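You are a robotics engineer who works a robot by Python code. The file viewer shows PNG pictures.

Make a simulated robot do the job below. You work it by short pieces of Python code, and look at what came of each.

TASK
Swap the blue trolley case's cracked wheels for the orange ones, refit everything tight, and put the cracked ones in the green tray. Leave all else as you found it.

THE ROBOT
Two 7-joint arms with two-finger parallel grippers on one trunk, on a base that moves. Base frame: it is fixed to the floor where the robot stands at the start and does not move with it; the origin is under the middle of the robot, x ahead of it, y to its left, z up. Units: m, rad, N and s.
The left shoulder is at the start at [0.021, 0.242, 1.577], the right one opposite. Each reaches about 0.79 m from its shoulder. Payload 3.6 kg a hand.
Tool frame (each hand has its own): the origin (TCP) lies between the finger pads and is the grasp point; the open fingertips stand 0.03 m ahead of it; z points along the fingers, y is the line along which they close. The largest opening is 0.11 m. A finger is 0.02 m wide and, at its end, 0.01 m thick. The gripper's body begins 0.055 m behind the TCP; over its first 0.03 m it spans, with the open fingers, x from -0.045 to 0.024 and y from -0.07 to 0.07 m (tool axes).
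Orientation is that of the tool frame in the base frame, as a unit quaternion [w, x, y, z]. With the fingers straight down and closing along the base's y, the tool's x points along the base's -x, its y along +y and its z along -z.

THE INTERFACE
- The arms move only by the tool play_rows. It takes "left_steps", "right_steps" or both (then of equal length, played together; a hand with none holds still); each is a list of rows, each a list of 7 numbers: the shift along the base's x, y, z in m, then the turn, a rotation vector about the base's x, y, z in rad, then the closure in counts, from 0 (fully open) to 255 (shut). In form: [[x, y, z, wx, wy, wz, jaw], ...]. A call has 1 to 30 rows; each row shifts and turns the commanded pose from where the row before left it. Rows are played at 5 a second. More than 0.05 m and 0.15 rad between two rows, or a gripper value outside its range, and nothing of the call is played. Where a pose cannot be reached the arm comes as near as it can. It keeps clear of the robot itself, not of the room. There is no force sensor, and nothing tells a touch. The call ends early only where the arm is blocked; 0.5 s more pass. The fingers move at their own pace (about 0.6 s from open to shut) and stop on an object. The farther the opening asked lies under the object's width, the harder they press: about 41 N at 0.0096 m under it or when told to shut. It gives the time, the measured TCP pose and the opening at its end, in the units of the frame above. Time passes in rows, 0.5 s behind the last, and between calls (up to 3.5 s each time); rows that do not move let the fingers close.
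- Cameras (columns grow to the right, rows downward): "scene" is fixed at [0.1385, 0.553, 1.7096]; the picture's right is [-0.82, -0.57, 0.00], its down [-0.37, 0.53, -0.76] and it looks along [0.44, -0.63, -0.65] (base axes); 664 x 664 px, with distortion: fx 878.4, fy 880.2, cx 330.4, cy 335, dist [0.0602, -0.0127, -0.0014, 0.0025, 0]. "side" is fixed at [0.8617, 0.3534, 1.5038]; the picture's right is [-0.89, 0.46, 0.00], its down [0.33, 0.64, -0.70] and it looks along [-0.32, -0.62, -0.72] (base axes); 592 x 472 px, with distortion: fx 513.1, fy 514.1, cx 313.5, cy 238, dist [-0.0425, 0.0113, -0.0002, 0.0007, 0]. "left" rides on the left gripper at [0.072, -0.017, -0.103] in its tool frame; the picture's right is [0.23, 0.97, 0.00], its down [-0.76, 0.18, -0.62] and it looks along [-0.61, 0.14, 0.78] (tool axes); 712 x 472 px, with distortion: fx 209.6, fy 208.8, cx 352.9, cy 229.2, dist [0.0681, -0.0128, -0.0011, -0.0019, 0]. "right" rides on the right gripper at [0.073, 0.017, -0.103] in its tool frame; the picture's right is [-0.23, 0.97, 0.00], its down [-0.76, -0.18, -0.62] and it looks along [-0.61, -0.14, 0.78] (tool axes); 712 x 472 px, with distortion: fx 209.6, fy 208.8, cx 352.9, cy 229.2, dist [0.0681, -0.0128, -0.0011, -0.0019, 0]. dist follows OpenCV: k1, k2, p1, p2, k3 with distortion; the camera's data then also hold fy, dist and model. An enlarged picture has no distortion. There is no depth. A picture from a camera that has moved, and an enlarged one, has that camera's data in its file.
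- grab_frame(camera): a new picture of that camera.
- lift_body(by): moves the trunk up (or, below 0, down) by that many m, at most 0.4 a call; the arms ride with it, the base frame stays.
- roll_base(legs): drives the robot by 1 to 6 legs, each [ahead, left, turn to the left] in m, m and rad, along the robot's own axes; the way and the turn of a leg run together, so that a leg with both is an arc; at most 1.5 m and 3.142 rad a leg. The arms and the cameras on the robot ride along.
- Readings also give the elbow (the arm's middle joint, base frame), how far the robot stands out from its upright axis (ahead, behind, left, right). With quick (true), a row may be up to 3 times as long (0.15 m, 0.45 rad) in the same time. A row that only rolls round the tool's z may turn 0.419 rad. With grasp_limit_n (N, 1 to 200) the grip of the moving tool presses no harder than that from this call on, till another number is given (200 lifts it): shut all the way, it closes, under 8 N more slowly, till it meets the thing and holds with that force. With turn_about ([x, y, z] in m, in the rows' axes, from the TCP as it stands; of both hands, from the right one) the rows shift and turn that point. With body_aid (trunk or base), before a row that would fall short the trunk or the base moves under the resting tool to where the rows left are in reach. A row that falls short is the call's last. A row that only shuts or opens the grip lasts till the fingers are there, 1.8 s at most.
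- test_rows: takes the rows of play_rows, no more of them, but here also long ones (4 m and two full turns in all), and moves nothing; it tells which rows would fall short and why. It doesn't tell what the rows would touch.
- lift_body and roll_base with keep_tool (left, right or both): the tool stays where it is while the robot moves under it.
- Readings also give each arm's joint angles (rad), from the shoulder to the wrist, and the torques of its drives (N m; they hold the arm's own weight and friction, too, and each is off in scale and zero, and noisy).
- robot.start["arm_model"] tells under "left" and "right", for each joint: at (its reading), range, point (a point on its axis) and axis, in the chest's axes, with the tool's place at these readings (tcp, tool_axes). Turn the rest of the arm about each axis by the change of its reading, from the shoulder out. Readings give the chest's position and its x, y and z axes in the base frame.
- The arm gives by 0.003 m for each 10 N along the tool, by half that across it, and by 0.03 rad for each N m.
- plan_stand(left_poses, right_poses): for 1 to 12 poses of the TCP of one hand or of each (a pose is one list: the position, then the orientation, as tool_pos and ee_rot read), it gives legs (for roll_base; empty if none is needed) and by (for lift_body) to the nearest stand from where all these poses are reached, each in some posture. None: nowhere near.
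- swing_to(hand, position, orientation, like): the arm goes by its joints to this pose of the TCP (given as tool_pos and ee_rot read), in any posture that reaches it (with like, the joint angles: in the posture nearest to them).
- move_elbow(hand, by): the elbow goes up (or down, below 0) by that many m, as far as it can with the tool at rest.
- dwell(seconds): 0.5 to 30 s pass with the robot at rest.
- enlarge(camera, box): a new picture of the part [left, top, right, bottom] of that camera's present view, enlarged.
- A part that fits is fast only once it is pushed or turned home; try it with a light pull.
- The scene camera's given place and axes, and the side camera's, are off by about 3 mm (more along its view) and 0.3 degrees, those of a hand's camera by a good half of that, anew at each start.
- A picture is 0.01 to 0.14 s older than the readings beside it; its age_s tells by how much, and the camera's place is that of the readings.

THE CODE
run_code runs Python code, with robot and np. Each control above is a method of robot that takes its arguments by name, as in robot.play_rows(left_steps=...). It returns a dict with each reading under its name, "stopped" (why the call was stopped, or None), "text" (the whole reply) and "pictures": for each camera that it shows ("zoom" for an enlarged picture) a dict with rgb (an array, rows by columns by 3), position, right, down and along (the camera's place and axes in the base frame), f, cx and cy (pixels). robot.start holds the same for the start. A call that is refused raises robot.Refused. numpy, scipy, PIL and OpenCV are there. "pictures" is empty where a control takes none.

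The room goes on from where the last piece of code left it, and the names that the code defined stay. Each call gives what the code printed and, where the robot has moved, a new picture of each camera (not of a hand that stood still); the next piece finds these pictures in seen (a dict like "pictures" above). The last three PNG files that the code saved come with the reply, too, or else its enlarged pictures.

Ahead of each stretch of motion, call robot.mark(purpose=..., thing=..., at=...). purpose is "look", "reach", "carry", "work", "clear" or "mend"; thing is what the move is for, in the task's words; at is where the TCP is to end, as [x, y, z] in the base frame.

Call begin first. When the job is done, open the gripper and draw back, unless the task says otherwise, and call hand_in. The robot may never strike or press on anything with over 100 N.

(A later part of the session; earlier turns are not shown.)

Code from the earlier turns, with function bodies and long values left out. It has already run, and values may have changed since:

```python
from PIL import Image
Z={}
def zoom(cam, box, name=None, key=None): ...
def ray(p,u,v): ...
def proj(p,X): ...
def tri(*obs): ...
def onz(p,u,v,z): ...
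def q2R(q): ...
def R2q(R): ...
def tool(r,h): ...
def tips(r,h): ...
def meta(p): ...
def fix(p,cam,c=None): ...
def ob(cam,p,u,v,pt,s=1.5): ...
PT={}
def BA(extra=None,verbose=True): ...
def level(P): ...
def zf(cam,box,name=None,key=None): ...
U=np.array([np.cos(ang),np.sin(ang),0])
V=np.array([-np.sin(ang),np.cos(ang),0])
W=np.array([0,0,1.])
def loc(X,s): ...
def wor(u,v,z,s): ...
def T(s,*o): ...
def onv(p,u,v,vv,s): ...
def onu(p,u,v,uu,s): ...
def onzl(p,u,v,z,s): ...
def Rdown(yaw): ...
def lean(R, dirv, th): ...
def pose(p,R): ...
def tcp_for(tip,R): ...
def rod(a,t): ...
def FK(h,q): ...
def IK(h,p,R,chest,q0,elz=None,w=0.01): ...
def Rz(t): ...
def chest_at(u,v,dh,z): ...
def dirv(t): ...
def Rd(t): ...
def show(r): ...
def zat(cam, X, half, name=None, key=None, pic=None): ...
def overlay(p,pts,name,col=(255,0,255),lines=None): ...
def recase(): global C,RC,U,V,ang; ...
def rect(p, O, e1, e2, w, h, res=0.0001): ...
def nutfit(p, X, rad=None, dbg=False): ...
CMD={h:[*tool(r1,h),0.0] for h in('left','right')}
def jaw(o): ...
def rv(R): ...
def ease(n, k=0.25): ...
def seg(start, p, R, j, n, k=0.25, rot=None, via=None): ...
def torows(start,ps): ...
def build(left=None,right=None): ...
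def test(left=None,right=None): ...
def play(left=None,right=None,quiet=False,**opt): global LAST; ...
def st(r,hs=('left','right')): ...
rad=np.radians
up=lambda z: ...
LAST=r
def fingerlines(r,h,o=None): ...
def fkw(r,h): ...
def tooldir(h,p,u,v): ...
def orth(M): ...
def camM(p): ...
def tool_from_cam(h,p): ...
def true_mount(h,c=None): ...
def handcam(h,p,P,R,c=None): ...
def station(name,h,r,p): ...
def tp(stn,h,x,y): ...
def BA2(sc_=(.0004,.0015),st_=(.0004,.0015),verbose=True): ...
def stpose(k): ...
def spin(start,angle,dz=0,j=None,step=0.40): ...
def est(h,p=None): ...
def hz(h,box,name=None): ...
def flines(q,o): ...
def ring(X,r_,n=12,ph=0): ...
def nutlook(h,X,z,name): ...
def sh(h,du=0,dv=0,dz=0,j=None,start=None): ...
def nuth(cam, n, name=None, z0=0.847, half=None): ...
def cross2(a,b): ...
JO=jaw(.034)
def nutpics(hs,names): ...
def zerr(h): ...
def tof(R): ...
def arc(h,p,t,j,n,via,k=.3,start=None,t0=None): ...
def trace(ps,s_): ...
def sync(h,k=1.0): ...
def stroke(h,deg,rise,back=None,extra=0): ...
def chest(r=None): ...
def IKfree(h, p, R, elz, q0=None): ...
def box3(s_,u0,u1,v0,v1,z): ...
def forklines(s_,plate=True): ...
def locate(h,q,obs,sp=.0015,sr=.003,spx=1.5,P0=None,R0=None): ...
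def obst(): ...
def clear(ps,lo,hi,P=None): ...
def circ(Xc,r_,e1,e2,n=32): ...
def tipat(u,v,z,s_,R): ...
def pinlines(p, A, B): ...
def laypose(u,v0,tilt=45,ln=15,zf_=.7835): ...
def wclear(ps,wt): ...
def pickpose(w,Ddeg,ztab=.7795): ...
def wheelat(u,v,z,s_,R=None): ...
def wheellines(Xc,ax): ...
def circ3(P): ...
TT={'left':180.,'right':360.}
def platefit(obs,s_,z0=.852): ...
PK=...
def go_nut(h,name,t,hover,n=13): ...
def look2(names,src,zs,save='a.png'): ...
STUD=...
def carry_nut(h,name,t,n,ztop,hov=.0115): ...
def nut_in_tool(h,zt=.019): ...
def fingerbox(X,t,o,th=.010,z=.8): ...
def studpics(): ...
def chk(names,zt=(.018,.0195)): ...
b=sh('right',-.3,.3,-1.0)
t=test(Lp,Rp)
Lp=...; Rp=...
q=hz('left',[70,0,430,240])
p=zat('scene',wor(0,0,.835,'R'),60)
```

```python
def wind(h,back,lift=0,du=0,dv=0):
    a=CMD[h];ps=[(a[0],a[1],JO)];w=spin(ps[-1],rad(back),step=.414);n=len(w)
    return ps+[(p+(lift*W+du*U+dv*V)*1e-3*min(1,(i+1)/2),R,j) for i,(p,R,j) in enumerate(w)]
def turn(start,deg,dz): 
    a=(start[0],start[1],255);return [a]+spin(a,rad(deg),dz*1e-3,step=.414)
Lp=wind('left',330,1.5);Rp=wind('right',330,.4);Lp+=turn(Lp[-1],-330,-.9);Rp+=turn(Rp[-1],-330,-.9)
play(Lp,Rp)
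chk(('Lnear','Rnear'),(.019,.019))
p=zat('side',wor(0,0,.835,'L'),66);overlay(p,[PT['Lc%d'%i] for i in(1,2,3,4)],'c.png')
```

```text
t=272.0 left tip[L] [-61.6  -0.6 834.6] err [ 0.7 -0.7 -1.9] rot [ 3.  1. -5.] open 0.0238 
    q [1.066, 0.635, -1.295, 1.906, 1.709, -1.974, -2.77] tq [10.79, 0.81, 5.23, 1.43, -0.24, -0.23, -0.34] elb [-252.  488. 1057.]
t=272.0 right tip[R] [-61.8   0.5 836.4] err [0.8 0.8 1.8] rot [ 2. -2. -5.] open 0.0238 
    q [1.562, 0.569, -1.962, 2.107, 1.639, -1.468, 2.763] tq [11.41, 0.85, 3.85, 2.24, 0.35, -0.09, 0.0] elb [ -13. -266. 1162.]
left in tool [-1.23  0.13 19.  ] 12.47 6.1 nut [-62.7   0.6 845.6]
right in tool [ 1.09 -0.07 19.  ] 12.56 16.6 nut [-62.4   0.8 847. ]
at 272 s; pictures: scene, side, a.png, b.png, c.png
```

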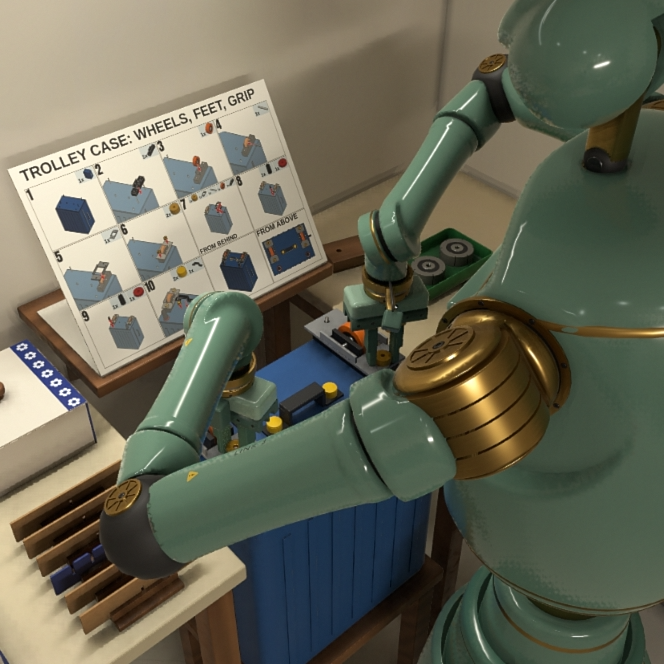

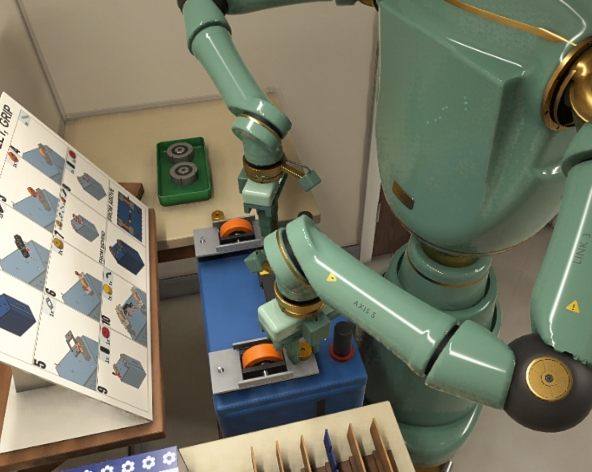

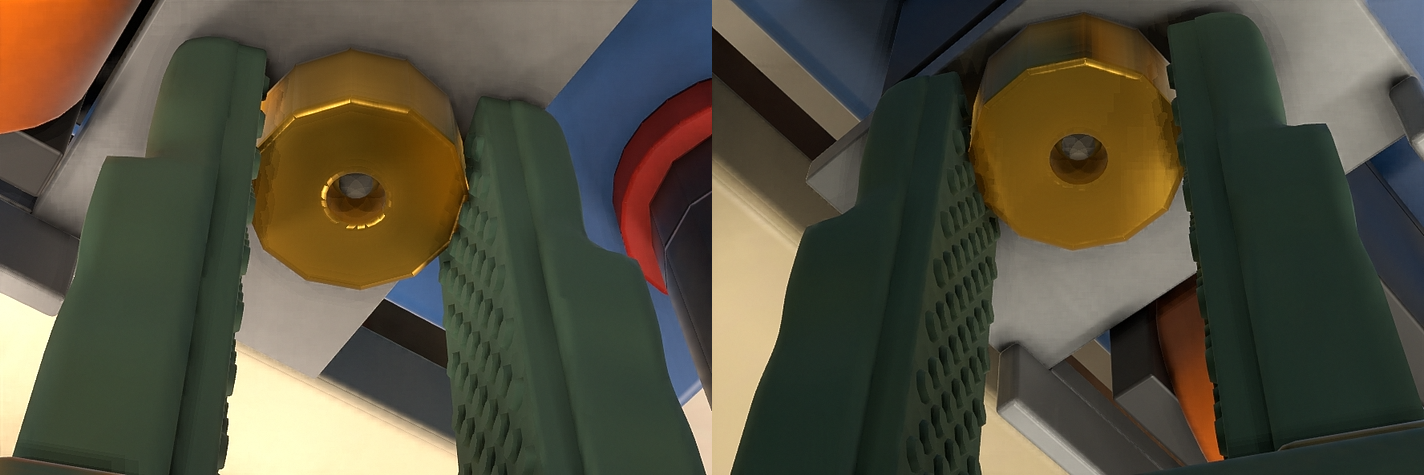

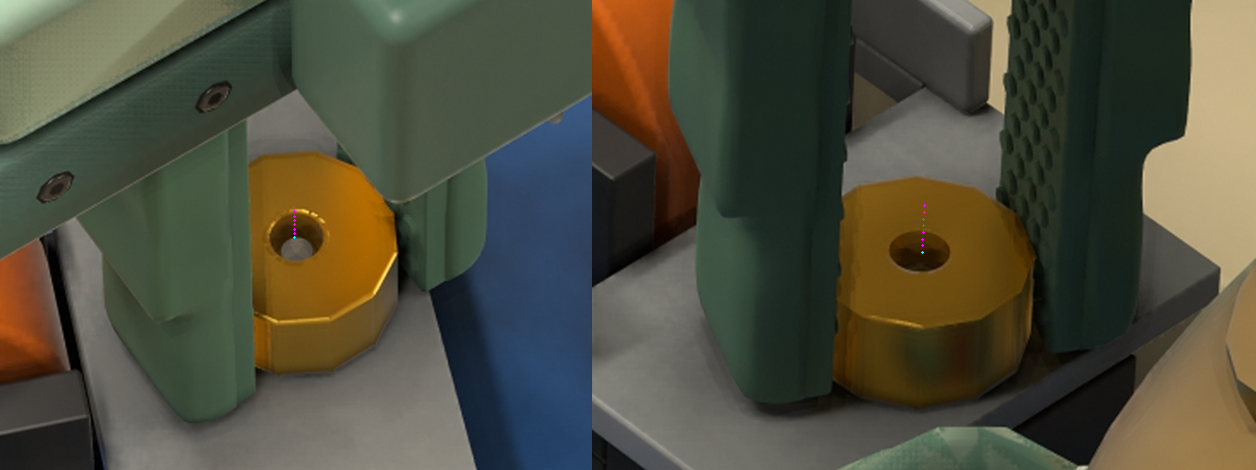

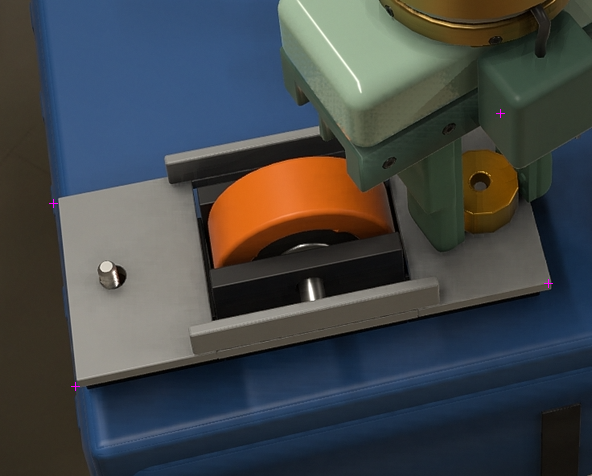

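```python
Lp=wind('left',270,1.5);Rp=wind('right',210,0)
play(Lp,Rp);TT['left']+=270;TT['right']+=210
chk(('Lnear','Rnear'),(.019,.019))
p=zat('side',wor(0,0,.835,'L'),66);overlay(p,[PT['Lc%d'%i] for i in(1,2,3,4)],'c.png')
```

```text
t=275.3 left tip[L] [-61.8  -0.7 834.6] err [ 0.5 -0.7 -3.4] rot [-2. -1. -1.] open 0.0336 
    q [1.258, 0.661, -1.536, 1.909, 1.709, -1.765, 1.92] tq [11.61, 0.81, 6.36, 1.79, -0.03, 0.07, -0.27] elb [-235.  499. 1097.]
t=275.3 right tip[R] [-61.8  -0.4 835. ] err [0.8 0.2 0.4] rot [-8. -3. -7.] open 0.0338 
    q [1.47, 0.59, -1.861, 2.103, 1.653, -1.585, -0.883] tq [12.67, 0.47, 5.28, 2.36, -0.01, -0.15, -0.06] elb [ -16. -274. 1139.]
left in tool [-0.19  0.04 19.  ] 12.46 5.3 nut [-61.8  -0.5 845.4]
right in tool [-0.57 -1.02 18.99] 12.58 15.9 nut [-62.3   0.6 846. ]
at 275 s; pictures: scene, right, left, side, a.png, b.png, c.png
```

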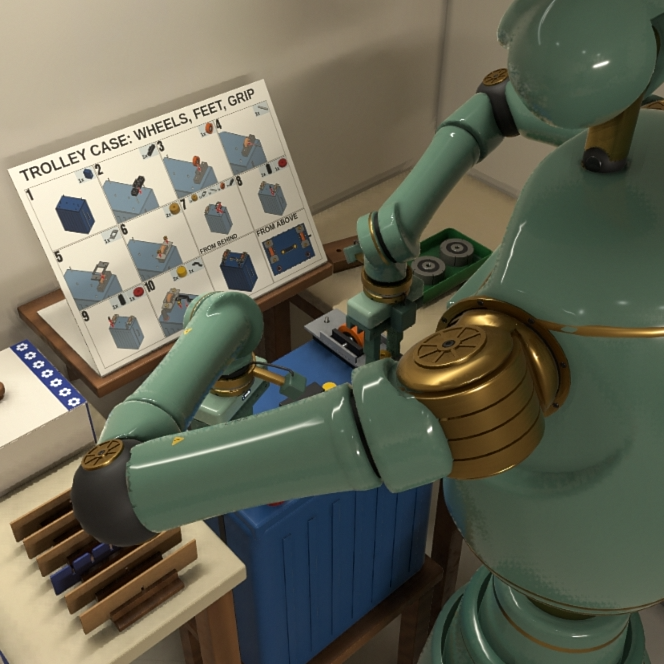

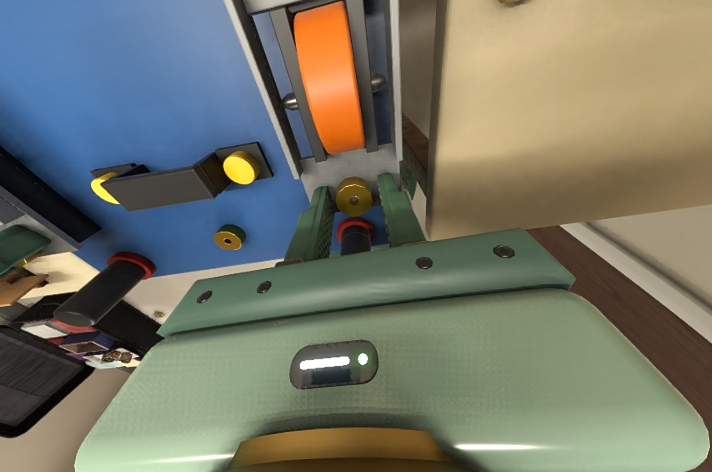

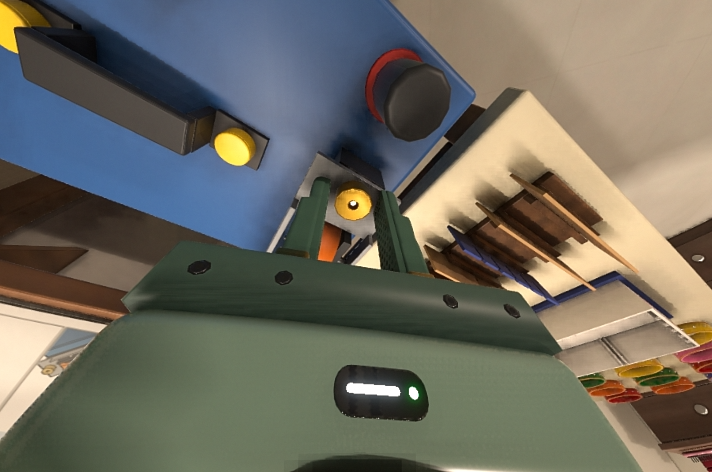

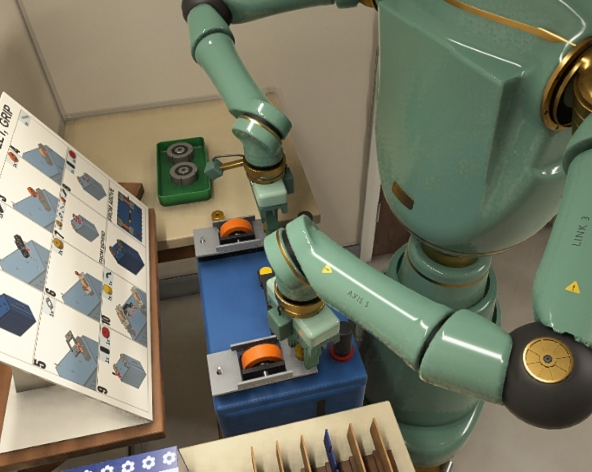

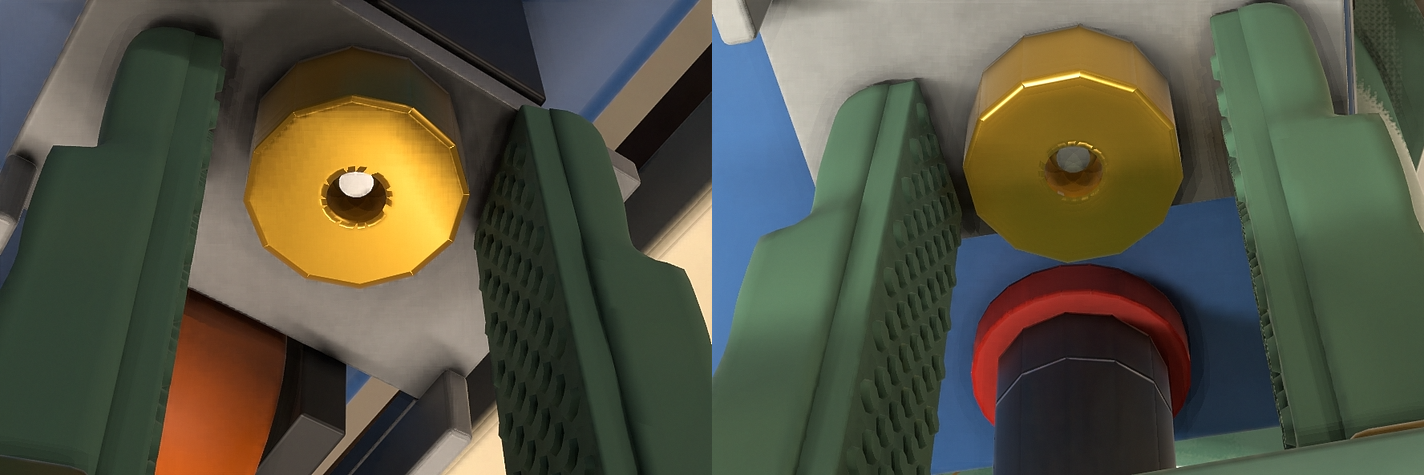

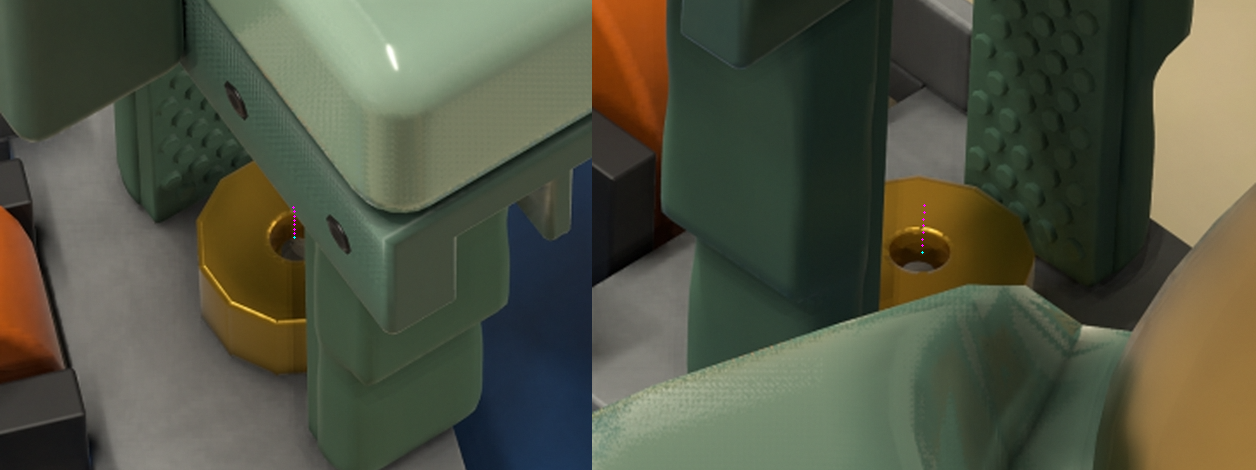

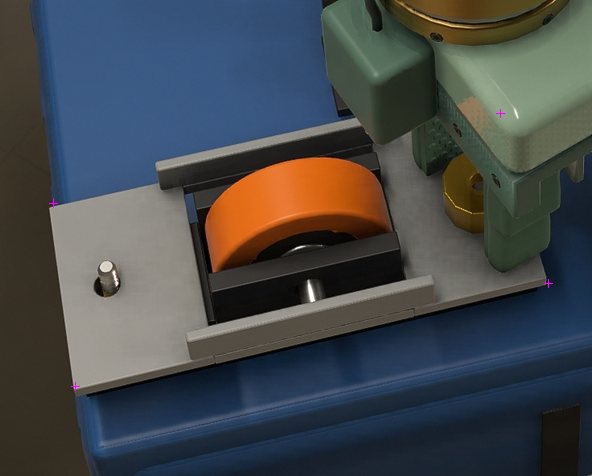

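```python
def tight_state(h):
    p,R=tool(LAST,h);lag=rv(R@CMD[h][1].T)[2];n,r_,ph,q,im=nut_in_tool(h,.019)
    rel=(ph-tof(q['R']))%30
    return dict(t=round(TT[h],1),tq=LAST[h+'_joint torques'][6],lag=round(np.degrees(lag),1),open=LAST[h+'_opening'],ph=ph,rel=round(rel,1),z=round((p[2]-.03)*1000,1),n=n[:2])
def step(dl,dr,close=False):
    ps={}
    for h,d in(('left',dl),('right',dr)):
        if d:
            a=(CMD[h][0],CMD[h][1],255);ps[h]=([a,a] if close else [])+spin(a,rad(-d),-d/360*1e-3*.5,step=.414)
    play(ps.get('left'),ps.get('right'),quiet=True)
    for h,d in(('left',dl),('right',dr)):
        TT[h]-=d
    out={h:tight_state(h) for h in ps}
    for h in out: print(h,out[h])
    return out
robot.mark(purpose='work',thing='tighten the near nuts',at=list(map(float,CMD['left'][0])))
o=step(90,40,True)
```

```text
left {'t': 110.2, 'tq': -0.26, 'lag': np.float64(-0.4), 'open': 0.0236, 'ph': np.float64(5.2), 'rel': np.float64(15.5), 'z': np.float64(834.6), 'n': array([-0.8 ,  0.13])}
right {'t': 323.0, 'tq': -0.17, 'lag': np.float64(-0.3), 'open': 0.0235, 'ph': np.float64(6.1), 'rel': np.float64(13.4), 'z': np.float64(834.4), 'n': array([-0.62, -0.15])}
at 277 s; pictures: scene, right, left, side, 659_zoom.png, 660_zoom.png
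```

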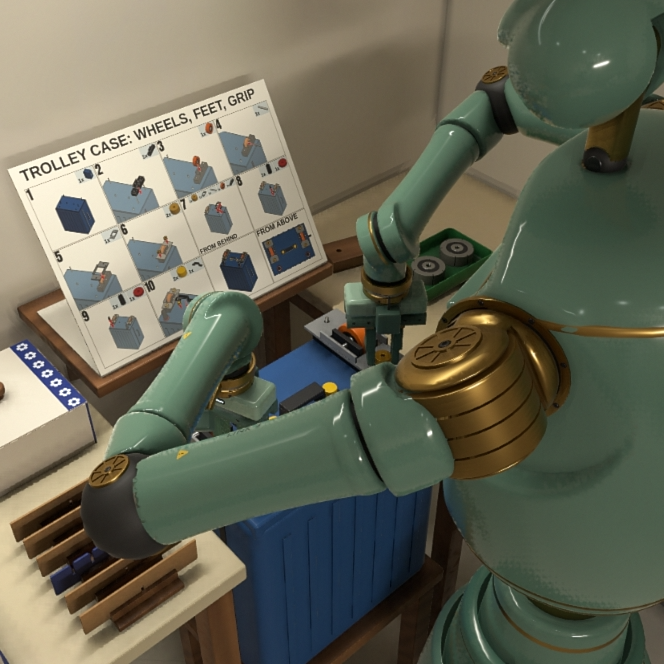

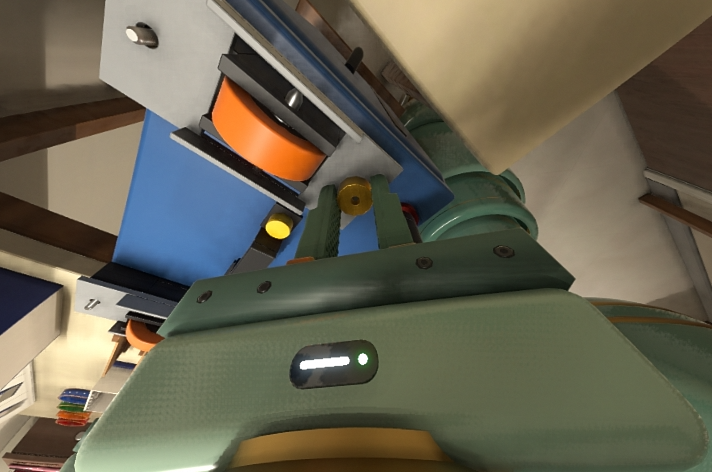

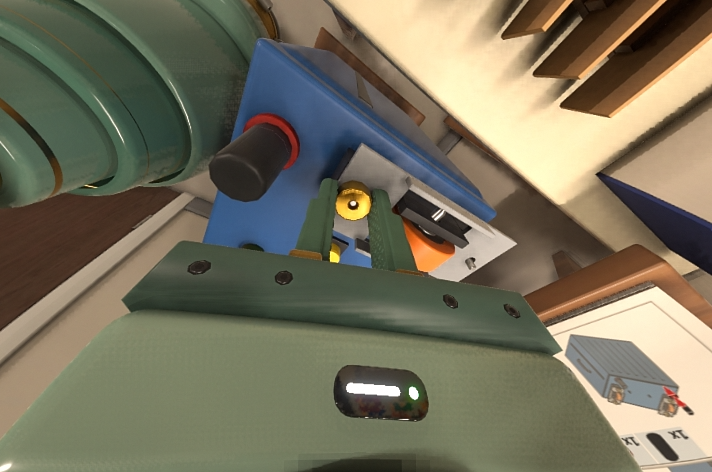

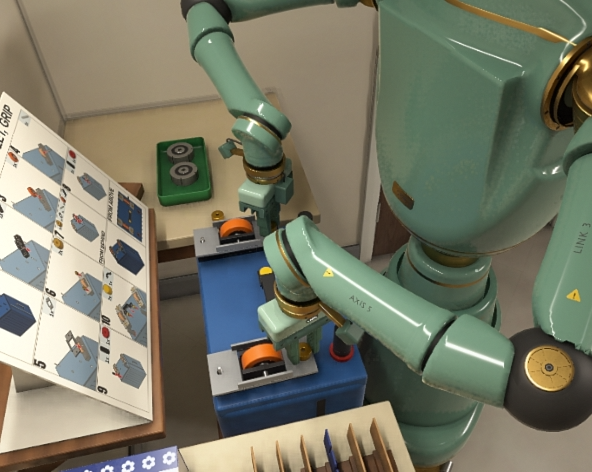

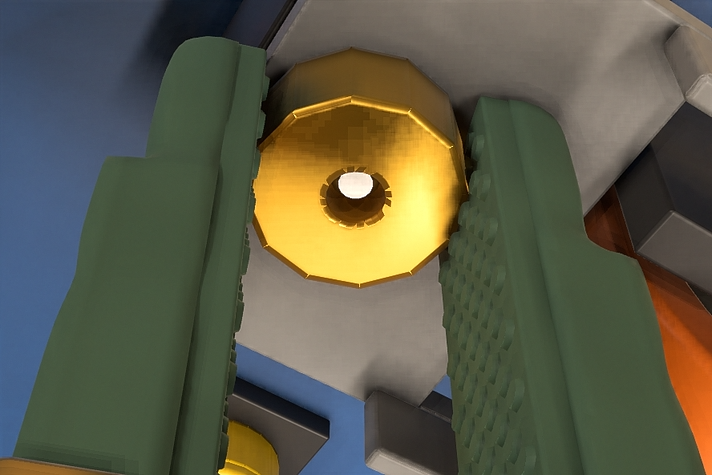

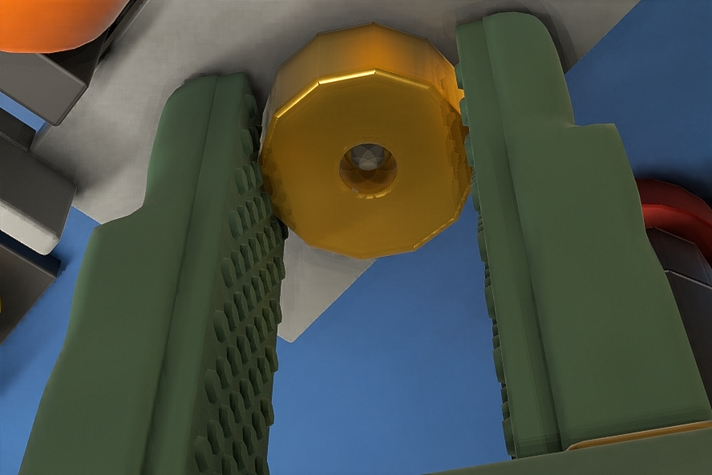

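```python
def until_seat(act,lim,d=23):
    base={h:tight_state(h) for h in act};act=set(act)
    while act:
        o=step(d if 'left' in act else 0,d if 'right' in act else 0)
        for h in list(act):
            s,b=o[h],base[h]
            if abs((s['rel']-b['rel']+15)%30-15)>2.5 or abs(s['tq']-b['tq'])>.35 or s['lag']>1 or TT[h]-d<lim[h]: act.discard(h)
until_seat(('left','right'),dict(left=-72,right=153))
nutpics(('left','right'),('Lnear','Rnear'))
```

```text
left {'t': 87.2, 'tq': -0.15, 'lag': np.float64(-0.1), 'open': 0.0236, 'ph': np.float64(12.1), 'rel': np.float64(15.0), 'z': np.float64(834.6), 'n': array([-0.77,  0.13])}
right {'t': 300.0, 'tq': -0.08, 'lag': np.float64(-0.1), 'open': 0.0235, 'ph': np.float64(14.0), 'rel': np.float64(14.1), 'z': np.float64(834.3), 'n': array([-0.64, -0.24])}
left {'t': 64.2, 'tq': -0.38, 'lag': np.float64(-0.2), 'open': 0.0236, 'ph': np.float64(19.6), 'rel': np.float64(15.6), 'z': np.float64(834.6), 'n': array([-1.13,  0.03])}
right {'t': 277.0, 'tq': -0.06, 'lag': np.float64(-0.1), 'open': 0.0235, 'ph': np.float64(20.7), 'rel': np.float64(13.8), 'z': np.float64(834.2), 'n': array([-0.1, -0.3])}
left {'t': 41.2, 'tq': -0.67, 'lag': np.float64(0.5), 'open': 0.0237, 'ph': np.float64(1.2), 'rel': np.float64(19.4), 'z': np.float64(834.6), 'n': array([-0.42, -0.02])}
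right {'t': 254.0, 'tq': -0.03, 'lag': np.float64(-0.3), 'open': 0.0235, 'ph': np.float64(27.6), 'rel': np.float64(13.9), 'z': np.float64(834.2), 'n': array([-0.28, -0.16])}
right {'t': 231.0, 'tq': 0.02, 'lag': np.float64(-0.2), 'open': 0.0235, 'ph': np.float64(4.4), 'rel': np.float64(13.6), 'z': np.float64(834.2), 'n': array([-0.23, -0.15])}
right {'t': 208.0, 'tq': 0.34, 'lag': np.float64(0.4), 'open': 0.0236, 'ph': np.float64(16.0), 'rel': np.float64(17.6), 'z': np.float64(834.2), 'n': array([ 0.16, -0.17])}
at 280 s; pictures: scene, right, left, side, a.png, b.png
```

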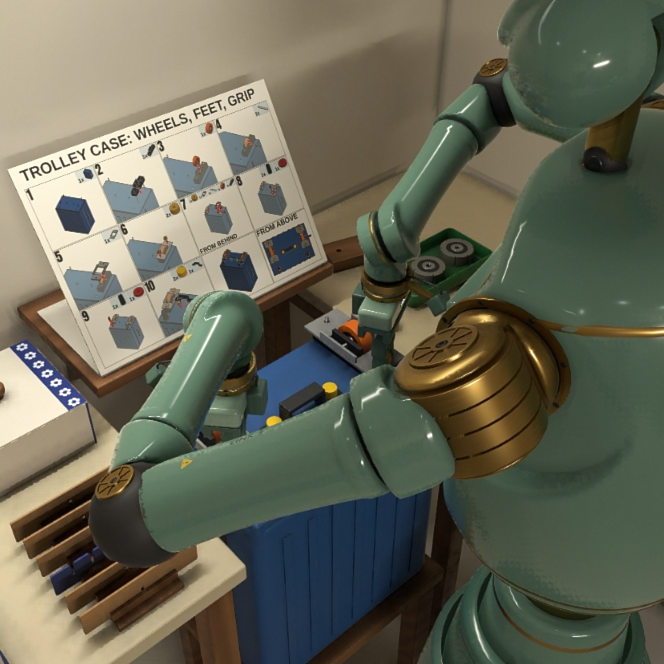

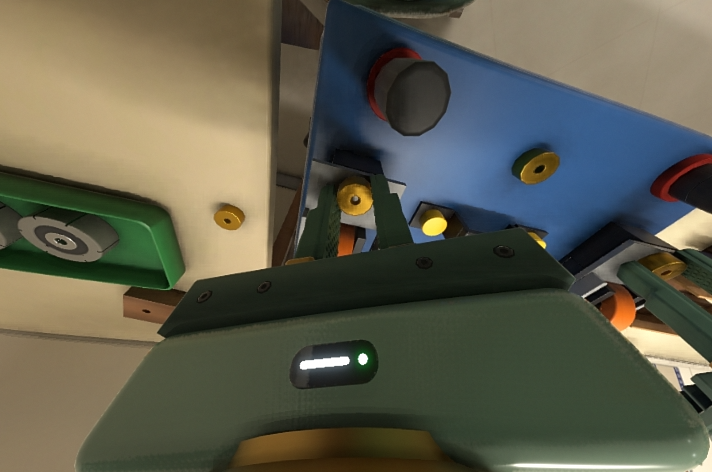

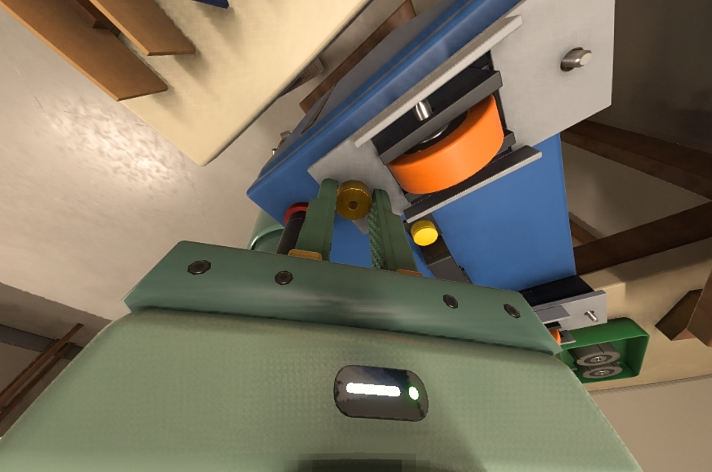

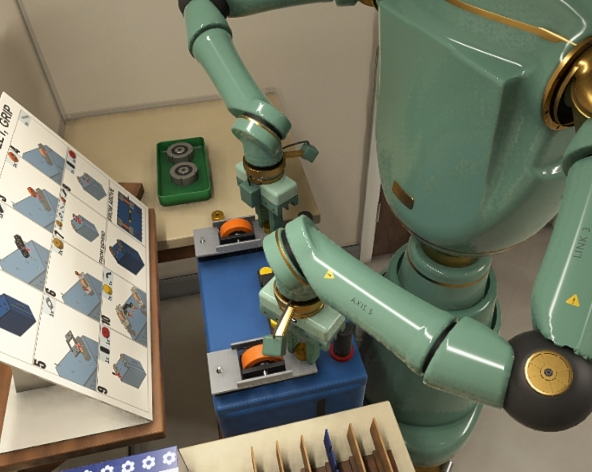

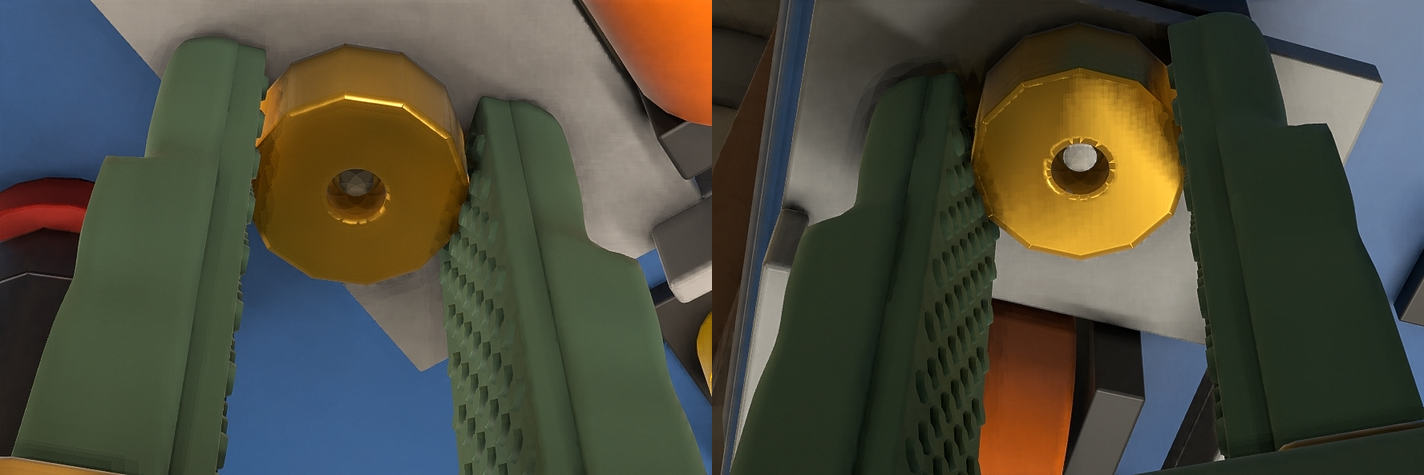

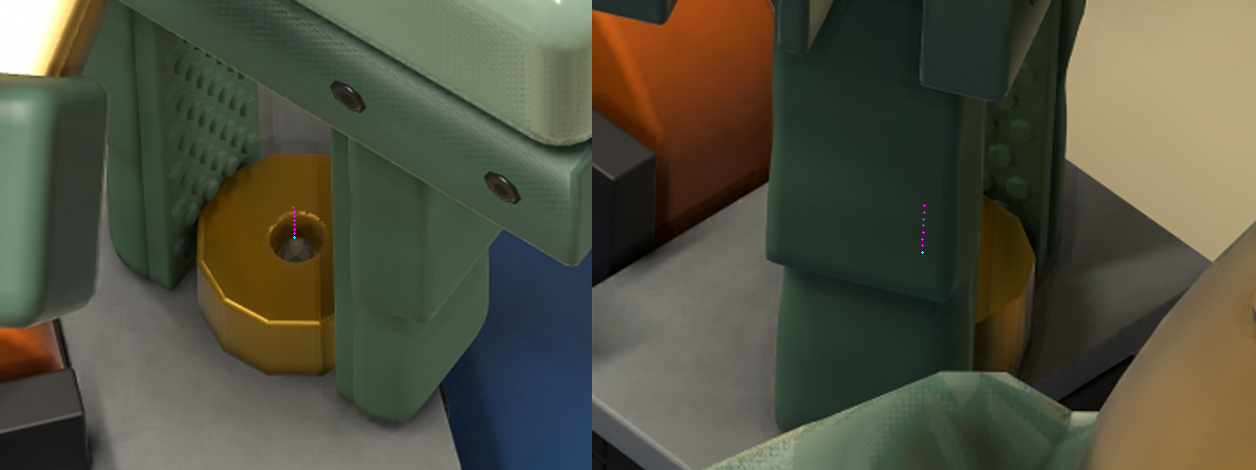

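```python
o=step(10,10)
if all(abs(o[h]['tq'])<1.3 for h in o): o=step(10,10)
nutpics(('left','right'),('Lnear','Rnear'))
```

```text
left {'t': 31.2, 'tq': -0.6, 'lag': np.float64(0.3), 'open': 0.0245, 'ph': np.float64(28.7), 'rel': np.float64(27.2), 'z': np.float64(834.7), 'n': array([-1.16,  0.05])}
right {'t': 198.0, 'tq': 0.35, 'lag': np.float64(0.3), 'open': 0.0244, 'ph': np.float64(12.8), 'rel': np.float64(24.5), 'z': np.float64(835.9), 'n': array([-0.38, -0.17])}
left {'t': 21.2, 'tq': -0.42, 'lag': np.float64(0.1), 'open': 0.0243, 'ph': np.float64(28.4), 'rel': np.float64(7.2), 'z': np.float64(834.8), 'n': array([-0.67,  0.09])}
right {'t': 188.0, 'tq': 0.19, 'lag': np.float64(0.2), 'open': 0.0244, 'ph': np.float64(12.2), 'rel': np.float64(3.9), 'z': np.float64(836.0), 'n': array([-0.22, -0.14])}
at 281 s; pictures: scene, right, left, side, a.png, b.png
```

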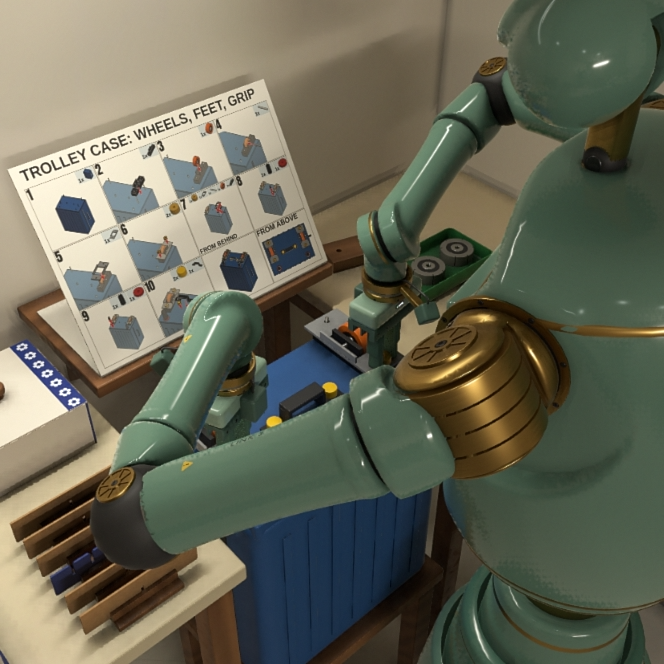

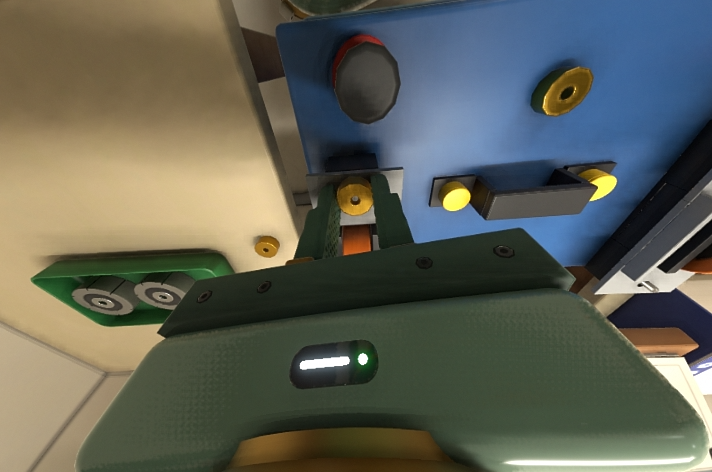

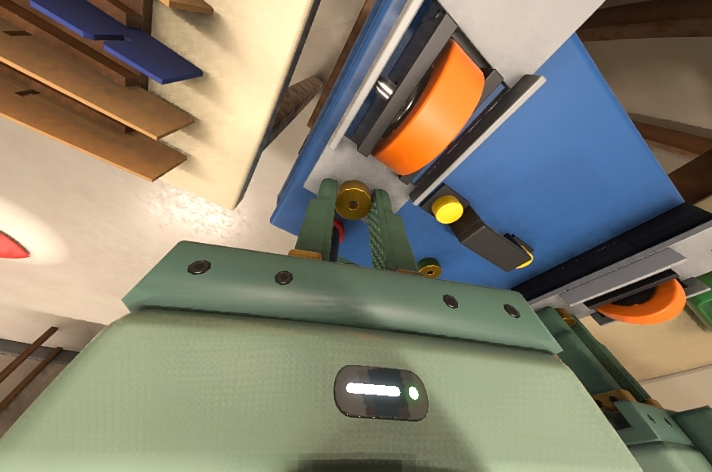

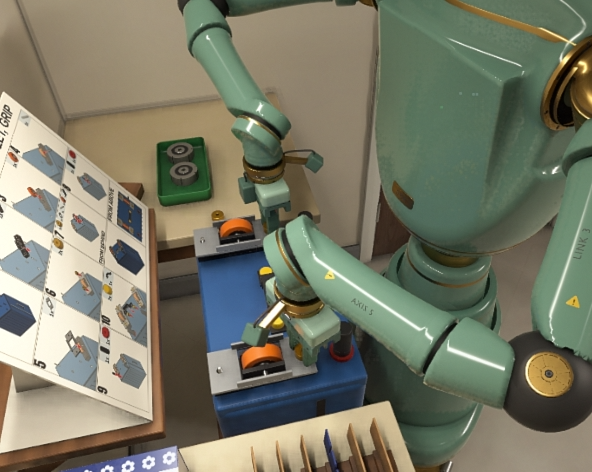

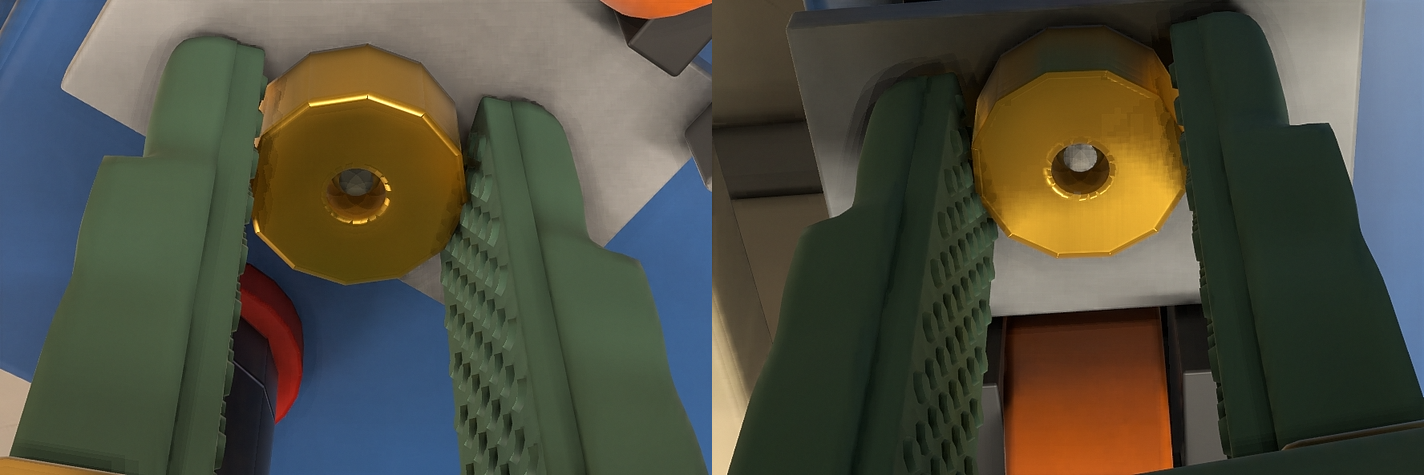

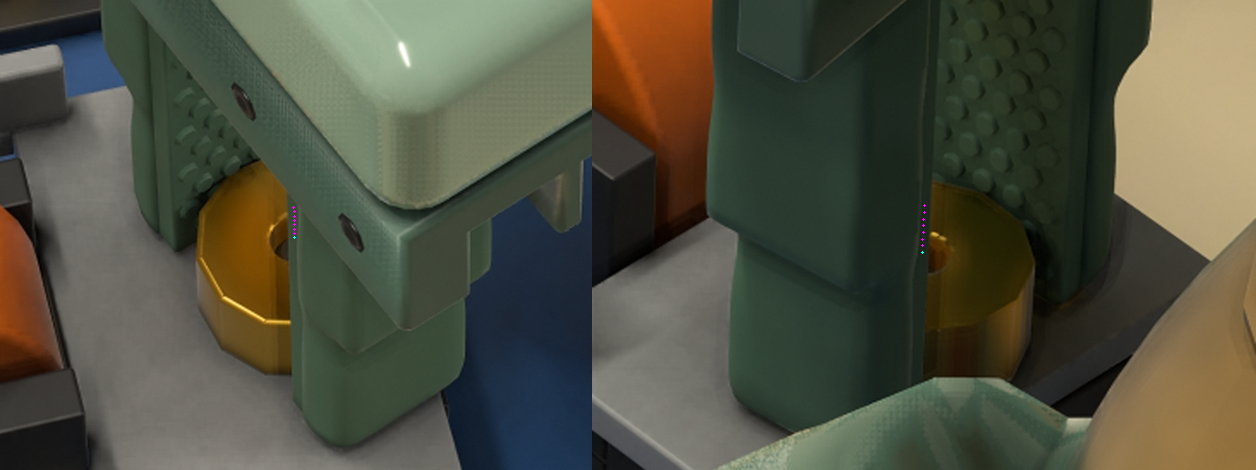

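```python
robot.mark(purpose='work',thing='light pull on the near nuts',at=list(map(float,CMD['left'][0]+up(.003))))
z0={h:est(h)[0][2] for h in('left','right')}
play([sh('left',dz=1.5),sh('left',dz=3)],[sh('right',dz=1.5),sh('right',dz=3)])
print({h:round((est(h)[0][2]-z0[h])*1000,1) for h in z0});chk(('Lnear','Rnear'),(.019,.019))
PK['Rfar']=wor(.0288,-.1115,.7767,'R')
q=hz('right',[500,40,620,120]);X,r_,ph,im=nutfit(q,PK['Lfar']+up(.0135));print((loc(X,'L')*1000).round(1),r_,ph);Image.fromarray(im).save('fit.png')
def leave(h,name,t,n,vias):
    o=[sh(h,j=JO)];o+=[sh(h,dz=8,start=o[-1])];s=o[-1];tgt=PK[name]+up(.03+.0205)
    return o+arc(h,tgt,t,JO,n,vias+[np.array([*tgt[:2],.90])],k=.15,start=s)
Lp=leave('left','Lfar',135,18,[wor(-.062,0,.905,'L'),wor(-.07,-.08,.91,'L')]);Rp=leave('right','Rfar',320.1,18,[wor(-.062,0,.935,'R'),wor(-.03,-.09,.93,'R')])
trace(Lp,'L');trace(Rp,'R');print(clear(Lp,[-.011,-.031,-.05],[.011,.031,.03]),clear(Rp,[-.011,-.031,-.05],[.011,.031,.03]));test(Lp,Rp);
```

```text
t=281.7 left tip[L] [-61.8  -0.6 834.8] err [ 0.6 -0.8 -6. ] rot [ 1.  3. -1.] open 0.0242 
    q [1.122, 0.646, -1.367, 1.908, 1.71, -1.916, -1.182] tq [15.34, 0.87, 8.33, 3.11, -0.17, -0.2, -0.26] elb [-248.  490. 1071.]
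t=281.7 right tip[R] [-62.8   0.2 836. ] err [ 0.2  0.6 -1.4] rot [0. 8. 2.] open 0.0244 
    q [1.543, 0.572, -1.944, 2.103, 1.648, -1.485, 2.142] tq [16.34, 0.15, 7.53, 2.05, -0.17, -0.34, -0.01] elb [ -12. -267. 1154.]
{'left': np.float64(-0.0), 'right': np.float64(0.0)}
left in tool [-0.39  0.07 19.  ] 12.62 28.8 nut [-62.5  -0.9 845.6]
right in tool [-0.2  -0.14 19.  ] 12.62 12.0 nut [-61.9  -0.  847.2]
[-104.9 -136.   811.5] 12.72 1.1
[-62   0 841] [-62   0 849] [-62   0 851] [-62  -2 855] [-63  -7 860] [-64 -15 864] [-66 -24 867] [-68 -35 870] [-71 -47 871] [-75 -60 871] [-78 -72 870] [-83 -85 869] [-87 -96 866] [ -91 -107  862] [ -95 -116  856] [ -99 -124  849] [-102 -130  841] [-104 -133  832] [-105 -135  824] [-105 -135  818] 
[-63   0 837] [-63   0 845] [-62  -1 851] [-62  -3 860] [-59  -8 870] [-56 -16 878] [-51 -25 883] [-45 -36 886] [-38 -47 888] [-30 -58 887] [-22 -69 884] [-13 -79 879] [ -5 -87 873] [  4 -95 865] [  12 -101  855] [  18 -106  844] [  24 -109  830] [  27 -111  816] [  29 -111  805] [  29 -112  797] 
[0, 5, 8, 12, 16, 20, 16, 17, 21, 24, 35, 37, 35, 31, 28, 24, 22, 22, 24, 25] [0, 2, 8, 17, 25, 29, 33, 37, 41, 46, 51, 56, 58, 60, 63, 64, 64, 63, 62, 61]
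left_steps 20 max step 0.0132 0.123
right_steps 20 max step 0.0148 0.143
every row is in reach
at 282 s; pictures: scene, side, a.png, b.png, fit.png
```

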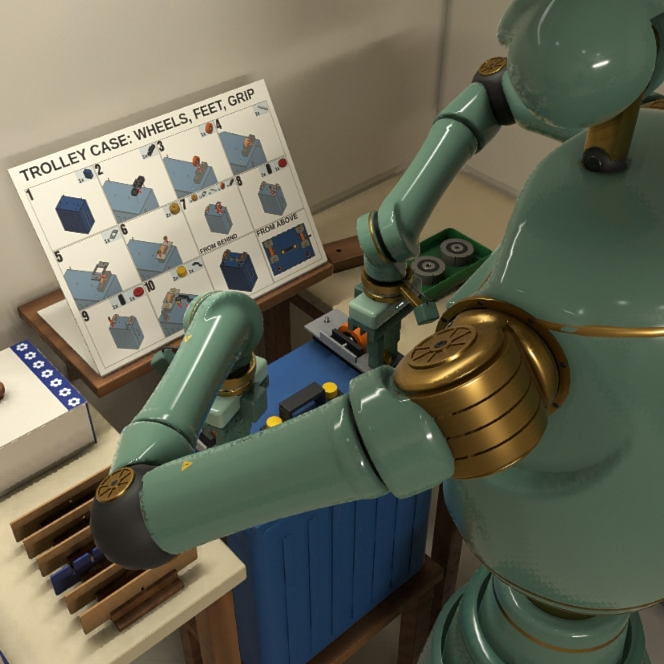

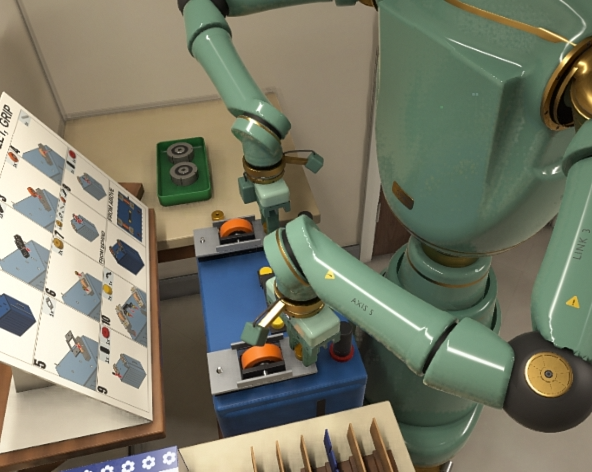

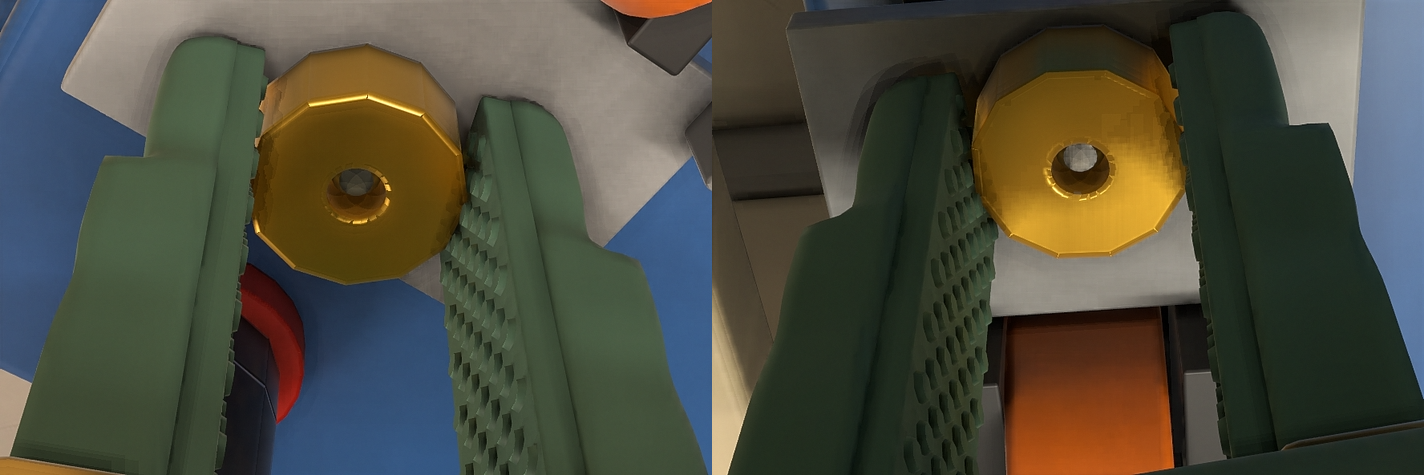

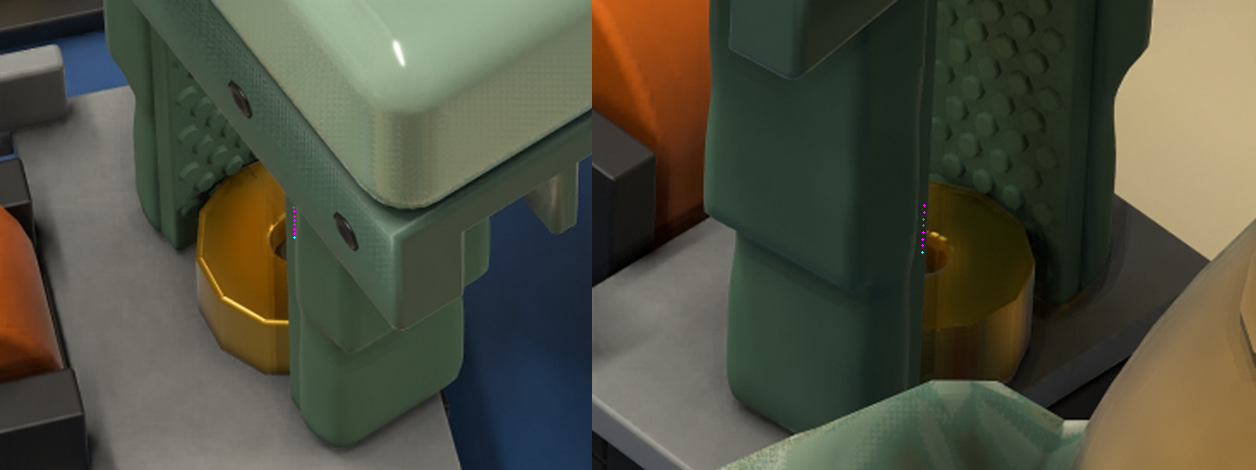

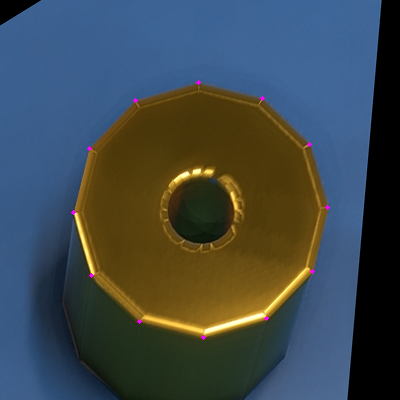

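```python
CMD['left'][0]=CMD['left'][0]+up(-.003);CMD['right'][0]=CMD['right'][0]+up(.001)
PK['Lfar']=wor(-.1053,-.1356,.798,'L')
Lp=leave('left','Lfar',136,18,[wor(-.062,0,.905,'L'),wor(-.07,-.08,.91,'L')]);Rp=leave('right','Rfar',320.1,18,[wor(-.062,0,.935,'R'),wor(-.03,-.09,.93,'R')])
robot.mark(purpose='clear',thing='the near nuts',at=list(map(float,Lp[1][0])))
play(Lp[:1],Rp[:1],quiet=True)
robot.mark(purpose='reach',thing='the two remaining nuts',at=list(map(float,Lp[-1][0])))
play(Lp[1:],Rp[1:]);TT.update(left=136.,right=320.1)
o=look2(('Lfar','Rfar'),PK,(.8115,.7902))
ims=[]
for s_,hw in(('L',66),('R',56)):
    p=zat('side',wor(0,0,.835,s_),hw);overlay(p,[PT[s_+'c%d'%i] for i in(1,2,3,4)]+[PT[s_+'near']],'t.png');ims.append(np.array(Image.open('t.png'))[:470])
Image.fromarray(np.hstack(ims)).save('b.png');import os;os.remove('t.png')
```

```text
t=286.9 left tip[R] [-104.4  134.7  818.7] err [ 0.9 -0.2  0.2] rot [4. 5. 2.] open 0.034 
    q [1.244, 0.314, -1.669, 1.918, 1.66, -1.822, 1.208] tq [12.1, -1.55, 6.27, 2.32, -0.07, 0.01, -0.28] elb [-177.  411. 1073.]
t=286.9 right tip[R] [  30.  -109.9  797.1] err [ 1.3  1.7 -0.1] rot [-3.  3. -4.] open 0.0341 
    q [1.337, 0.897, -1.749, 1.89, 1.613, -1.45, -0.7] tq [12.72, 2.57, 5.69, 2.62, -0.1, -0.07, -0.06] elb [ -60. -364. 1126.]
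left Lfar [-105.3 -135.3  811.5] r 12.07 ph 1.2 nut in tool [ 1.05  0.03 37.59] nut-tool uv [-0.89  0.87] tipz 819.1
right Rfar [  28.7 -109.9  790.2] r 12.85 ph 4.9 nut in tool [-1.4   0.41 37.49] nut-tool uv [-1.47  0.45] tipz 797.7
at 287 s; pictures: scene, right, left, side, a.png, fit.png, b.png
```

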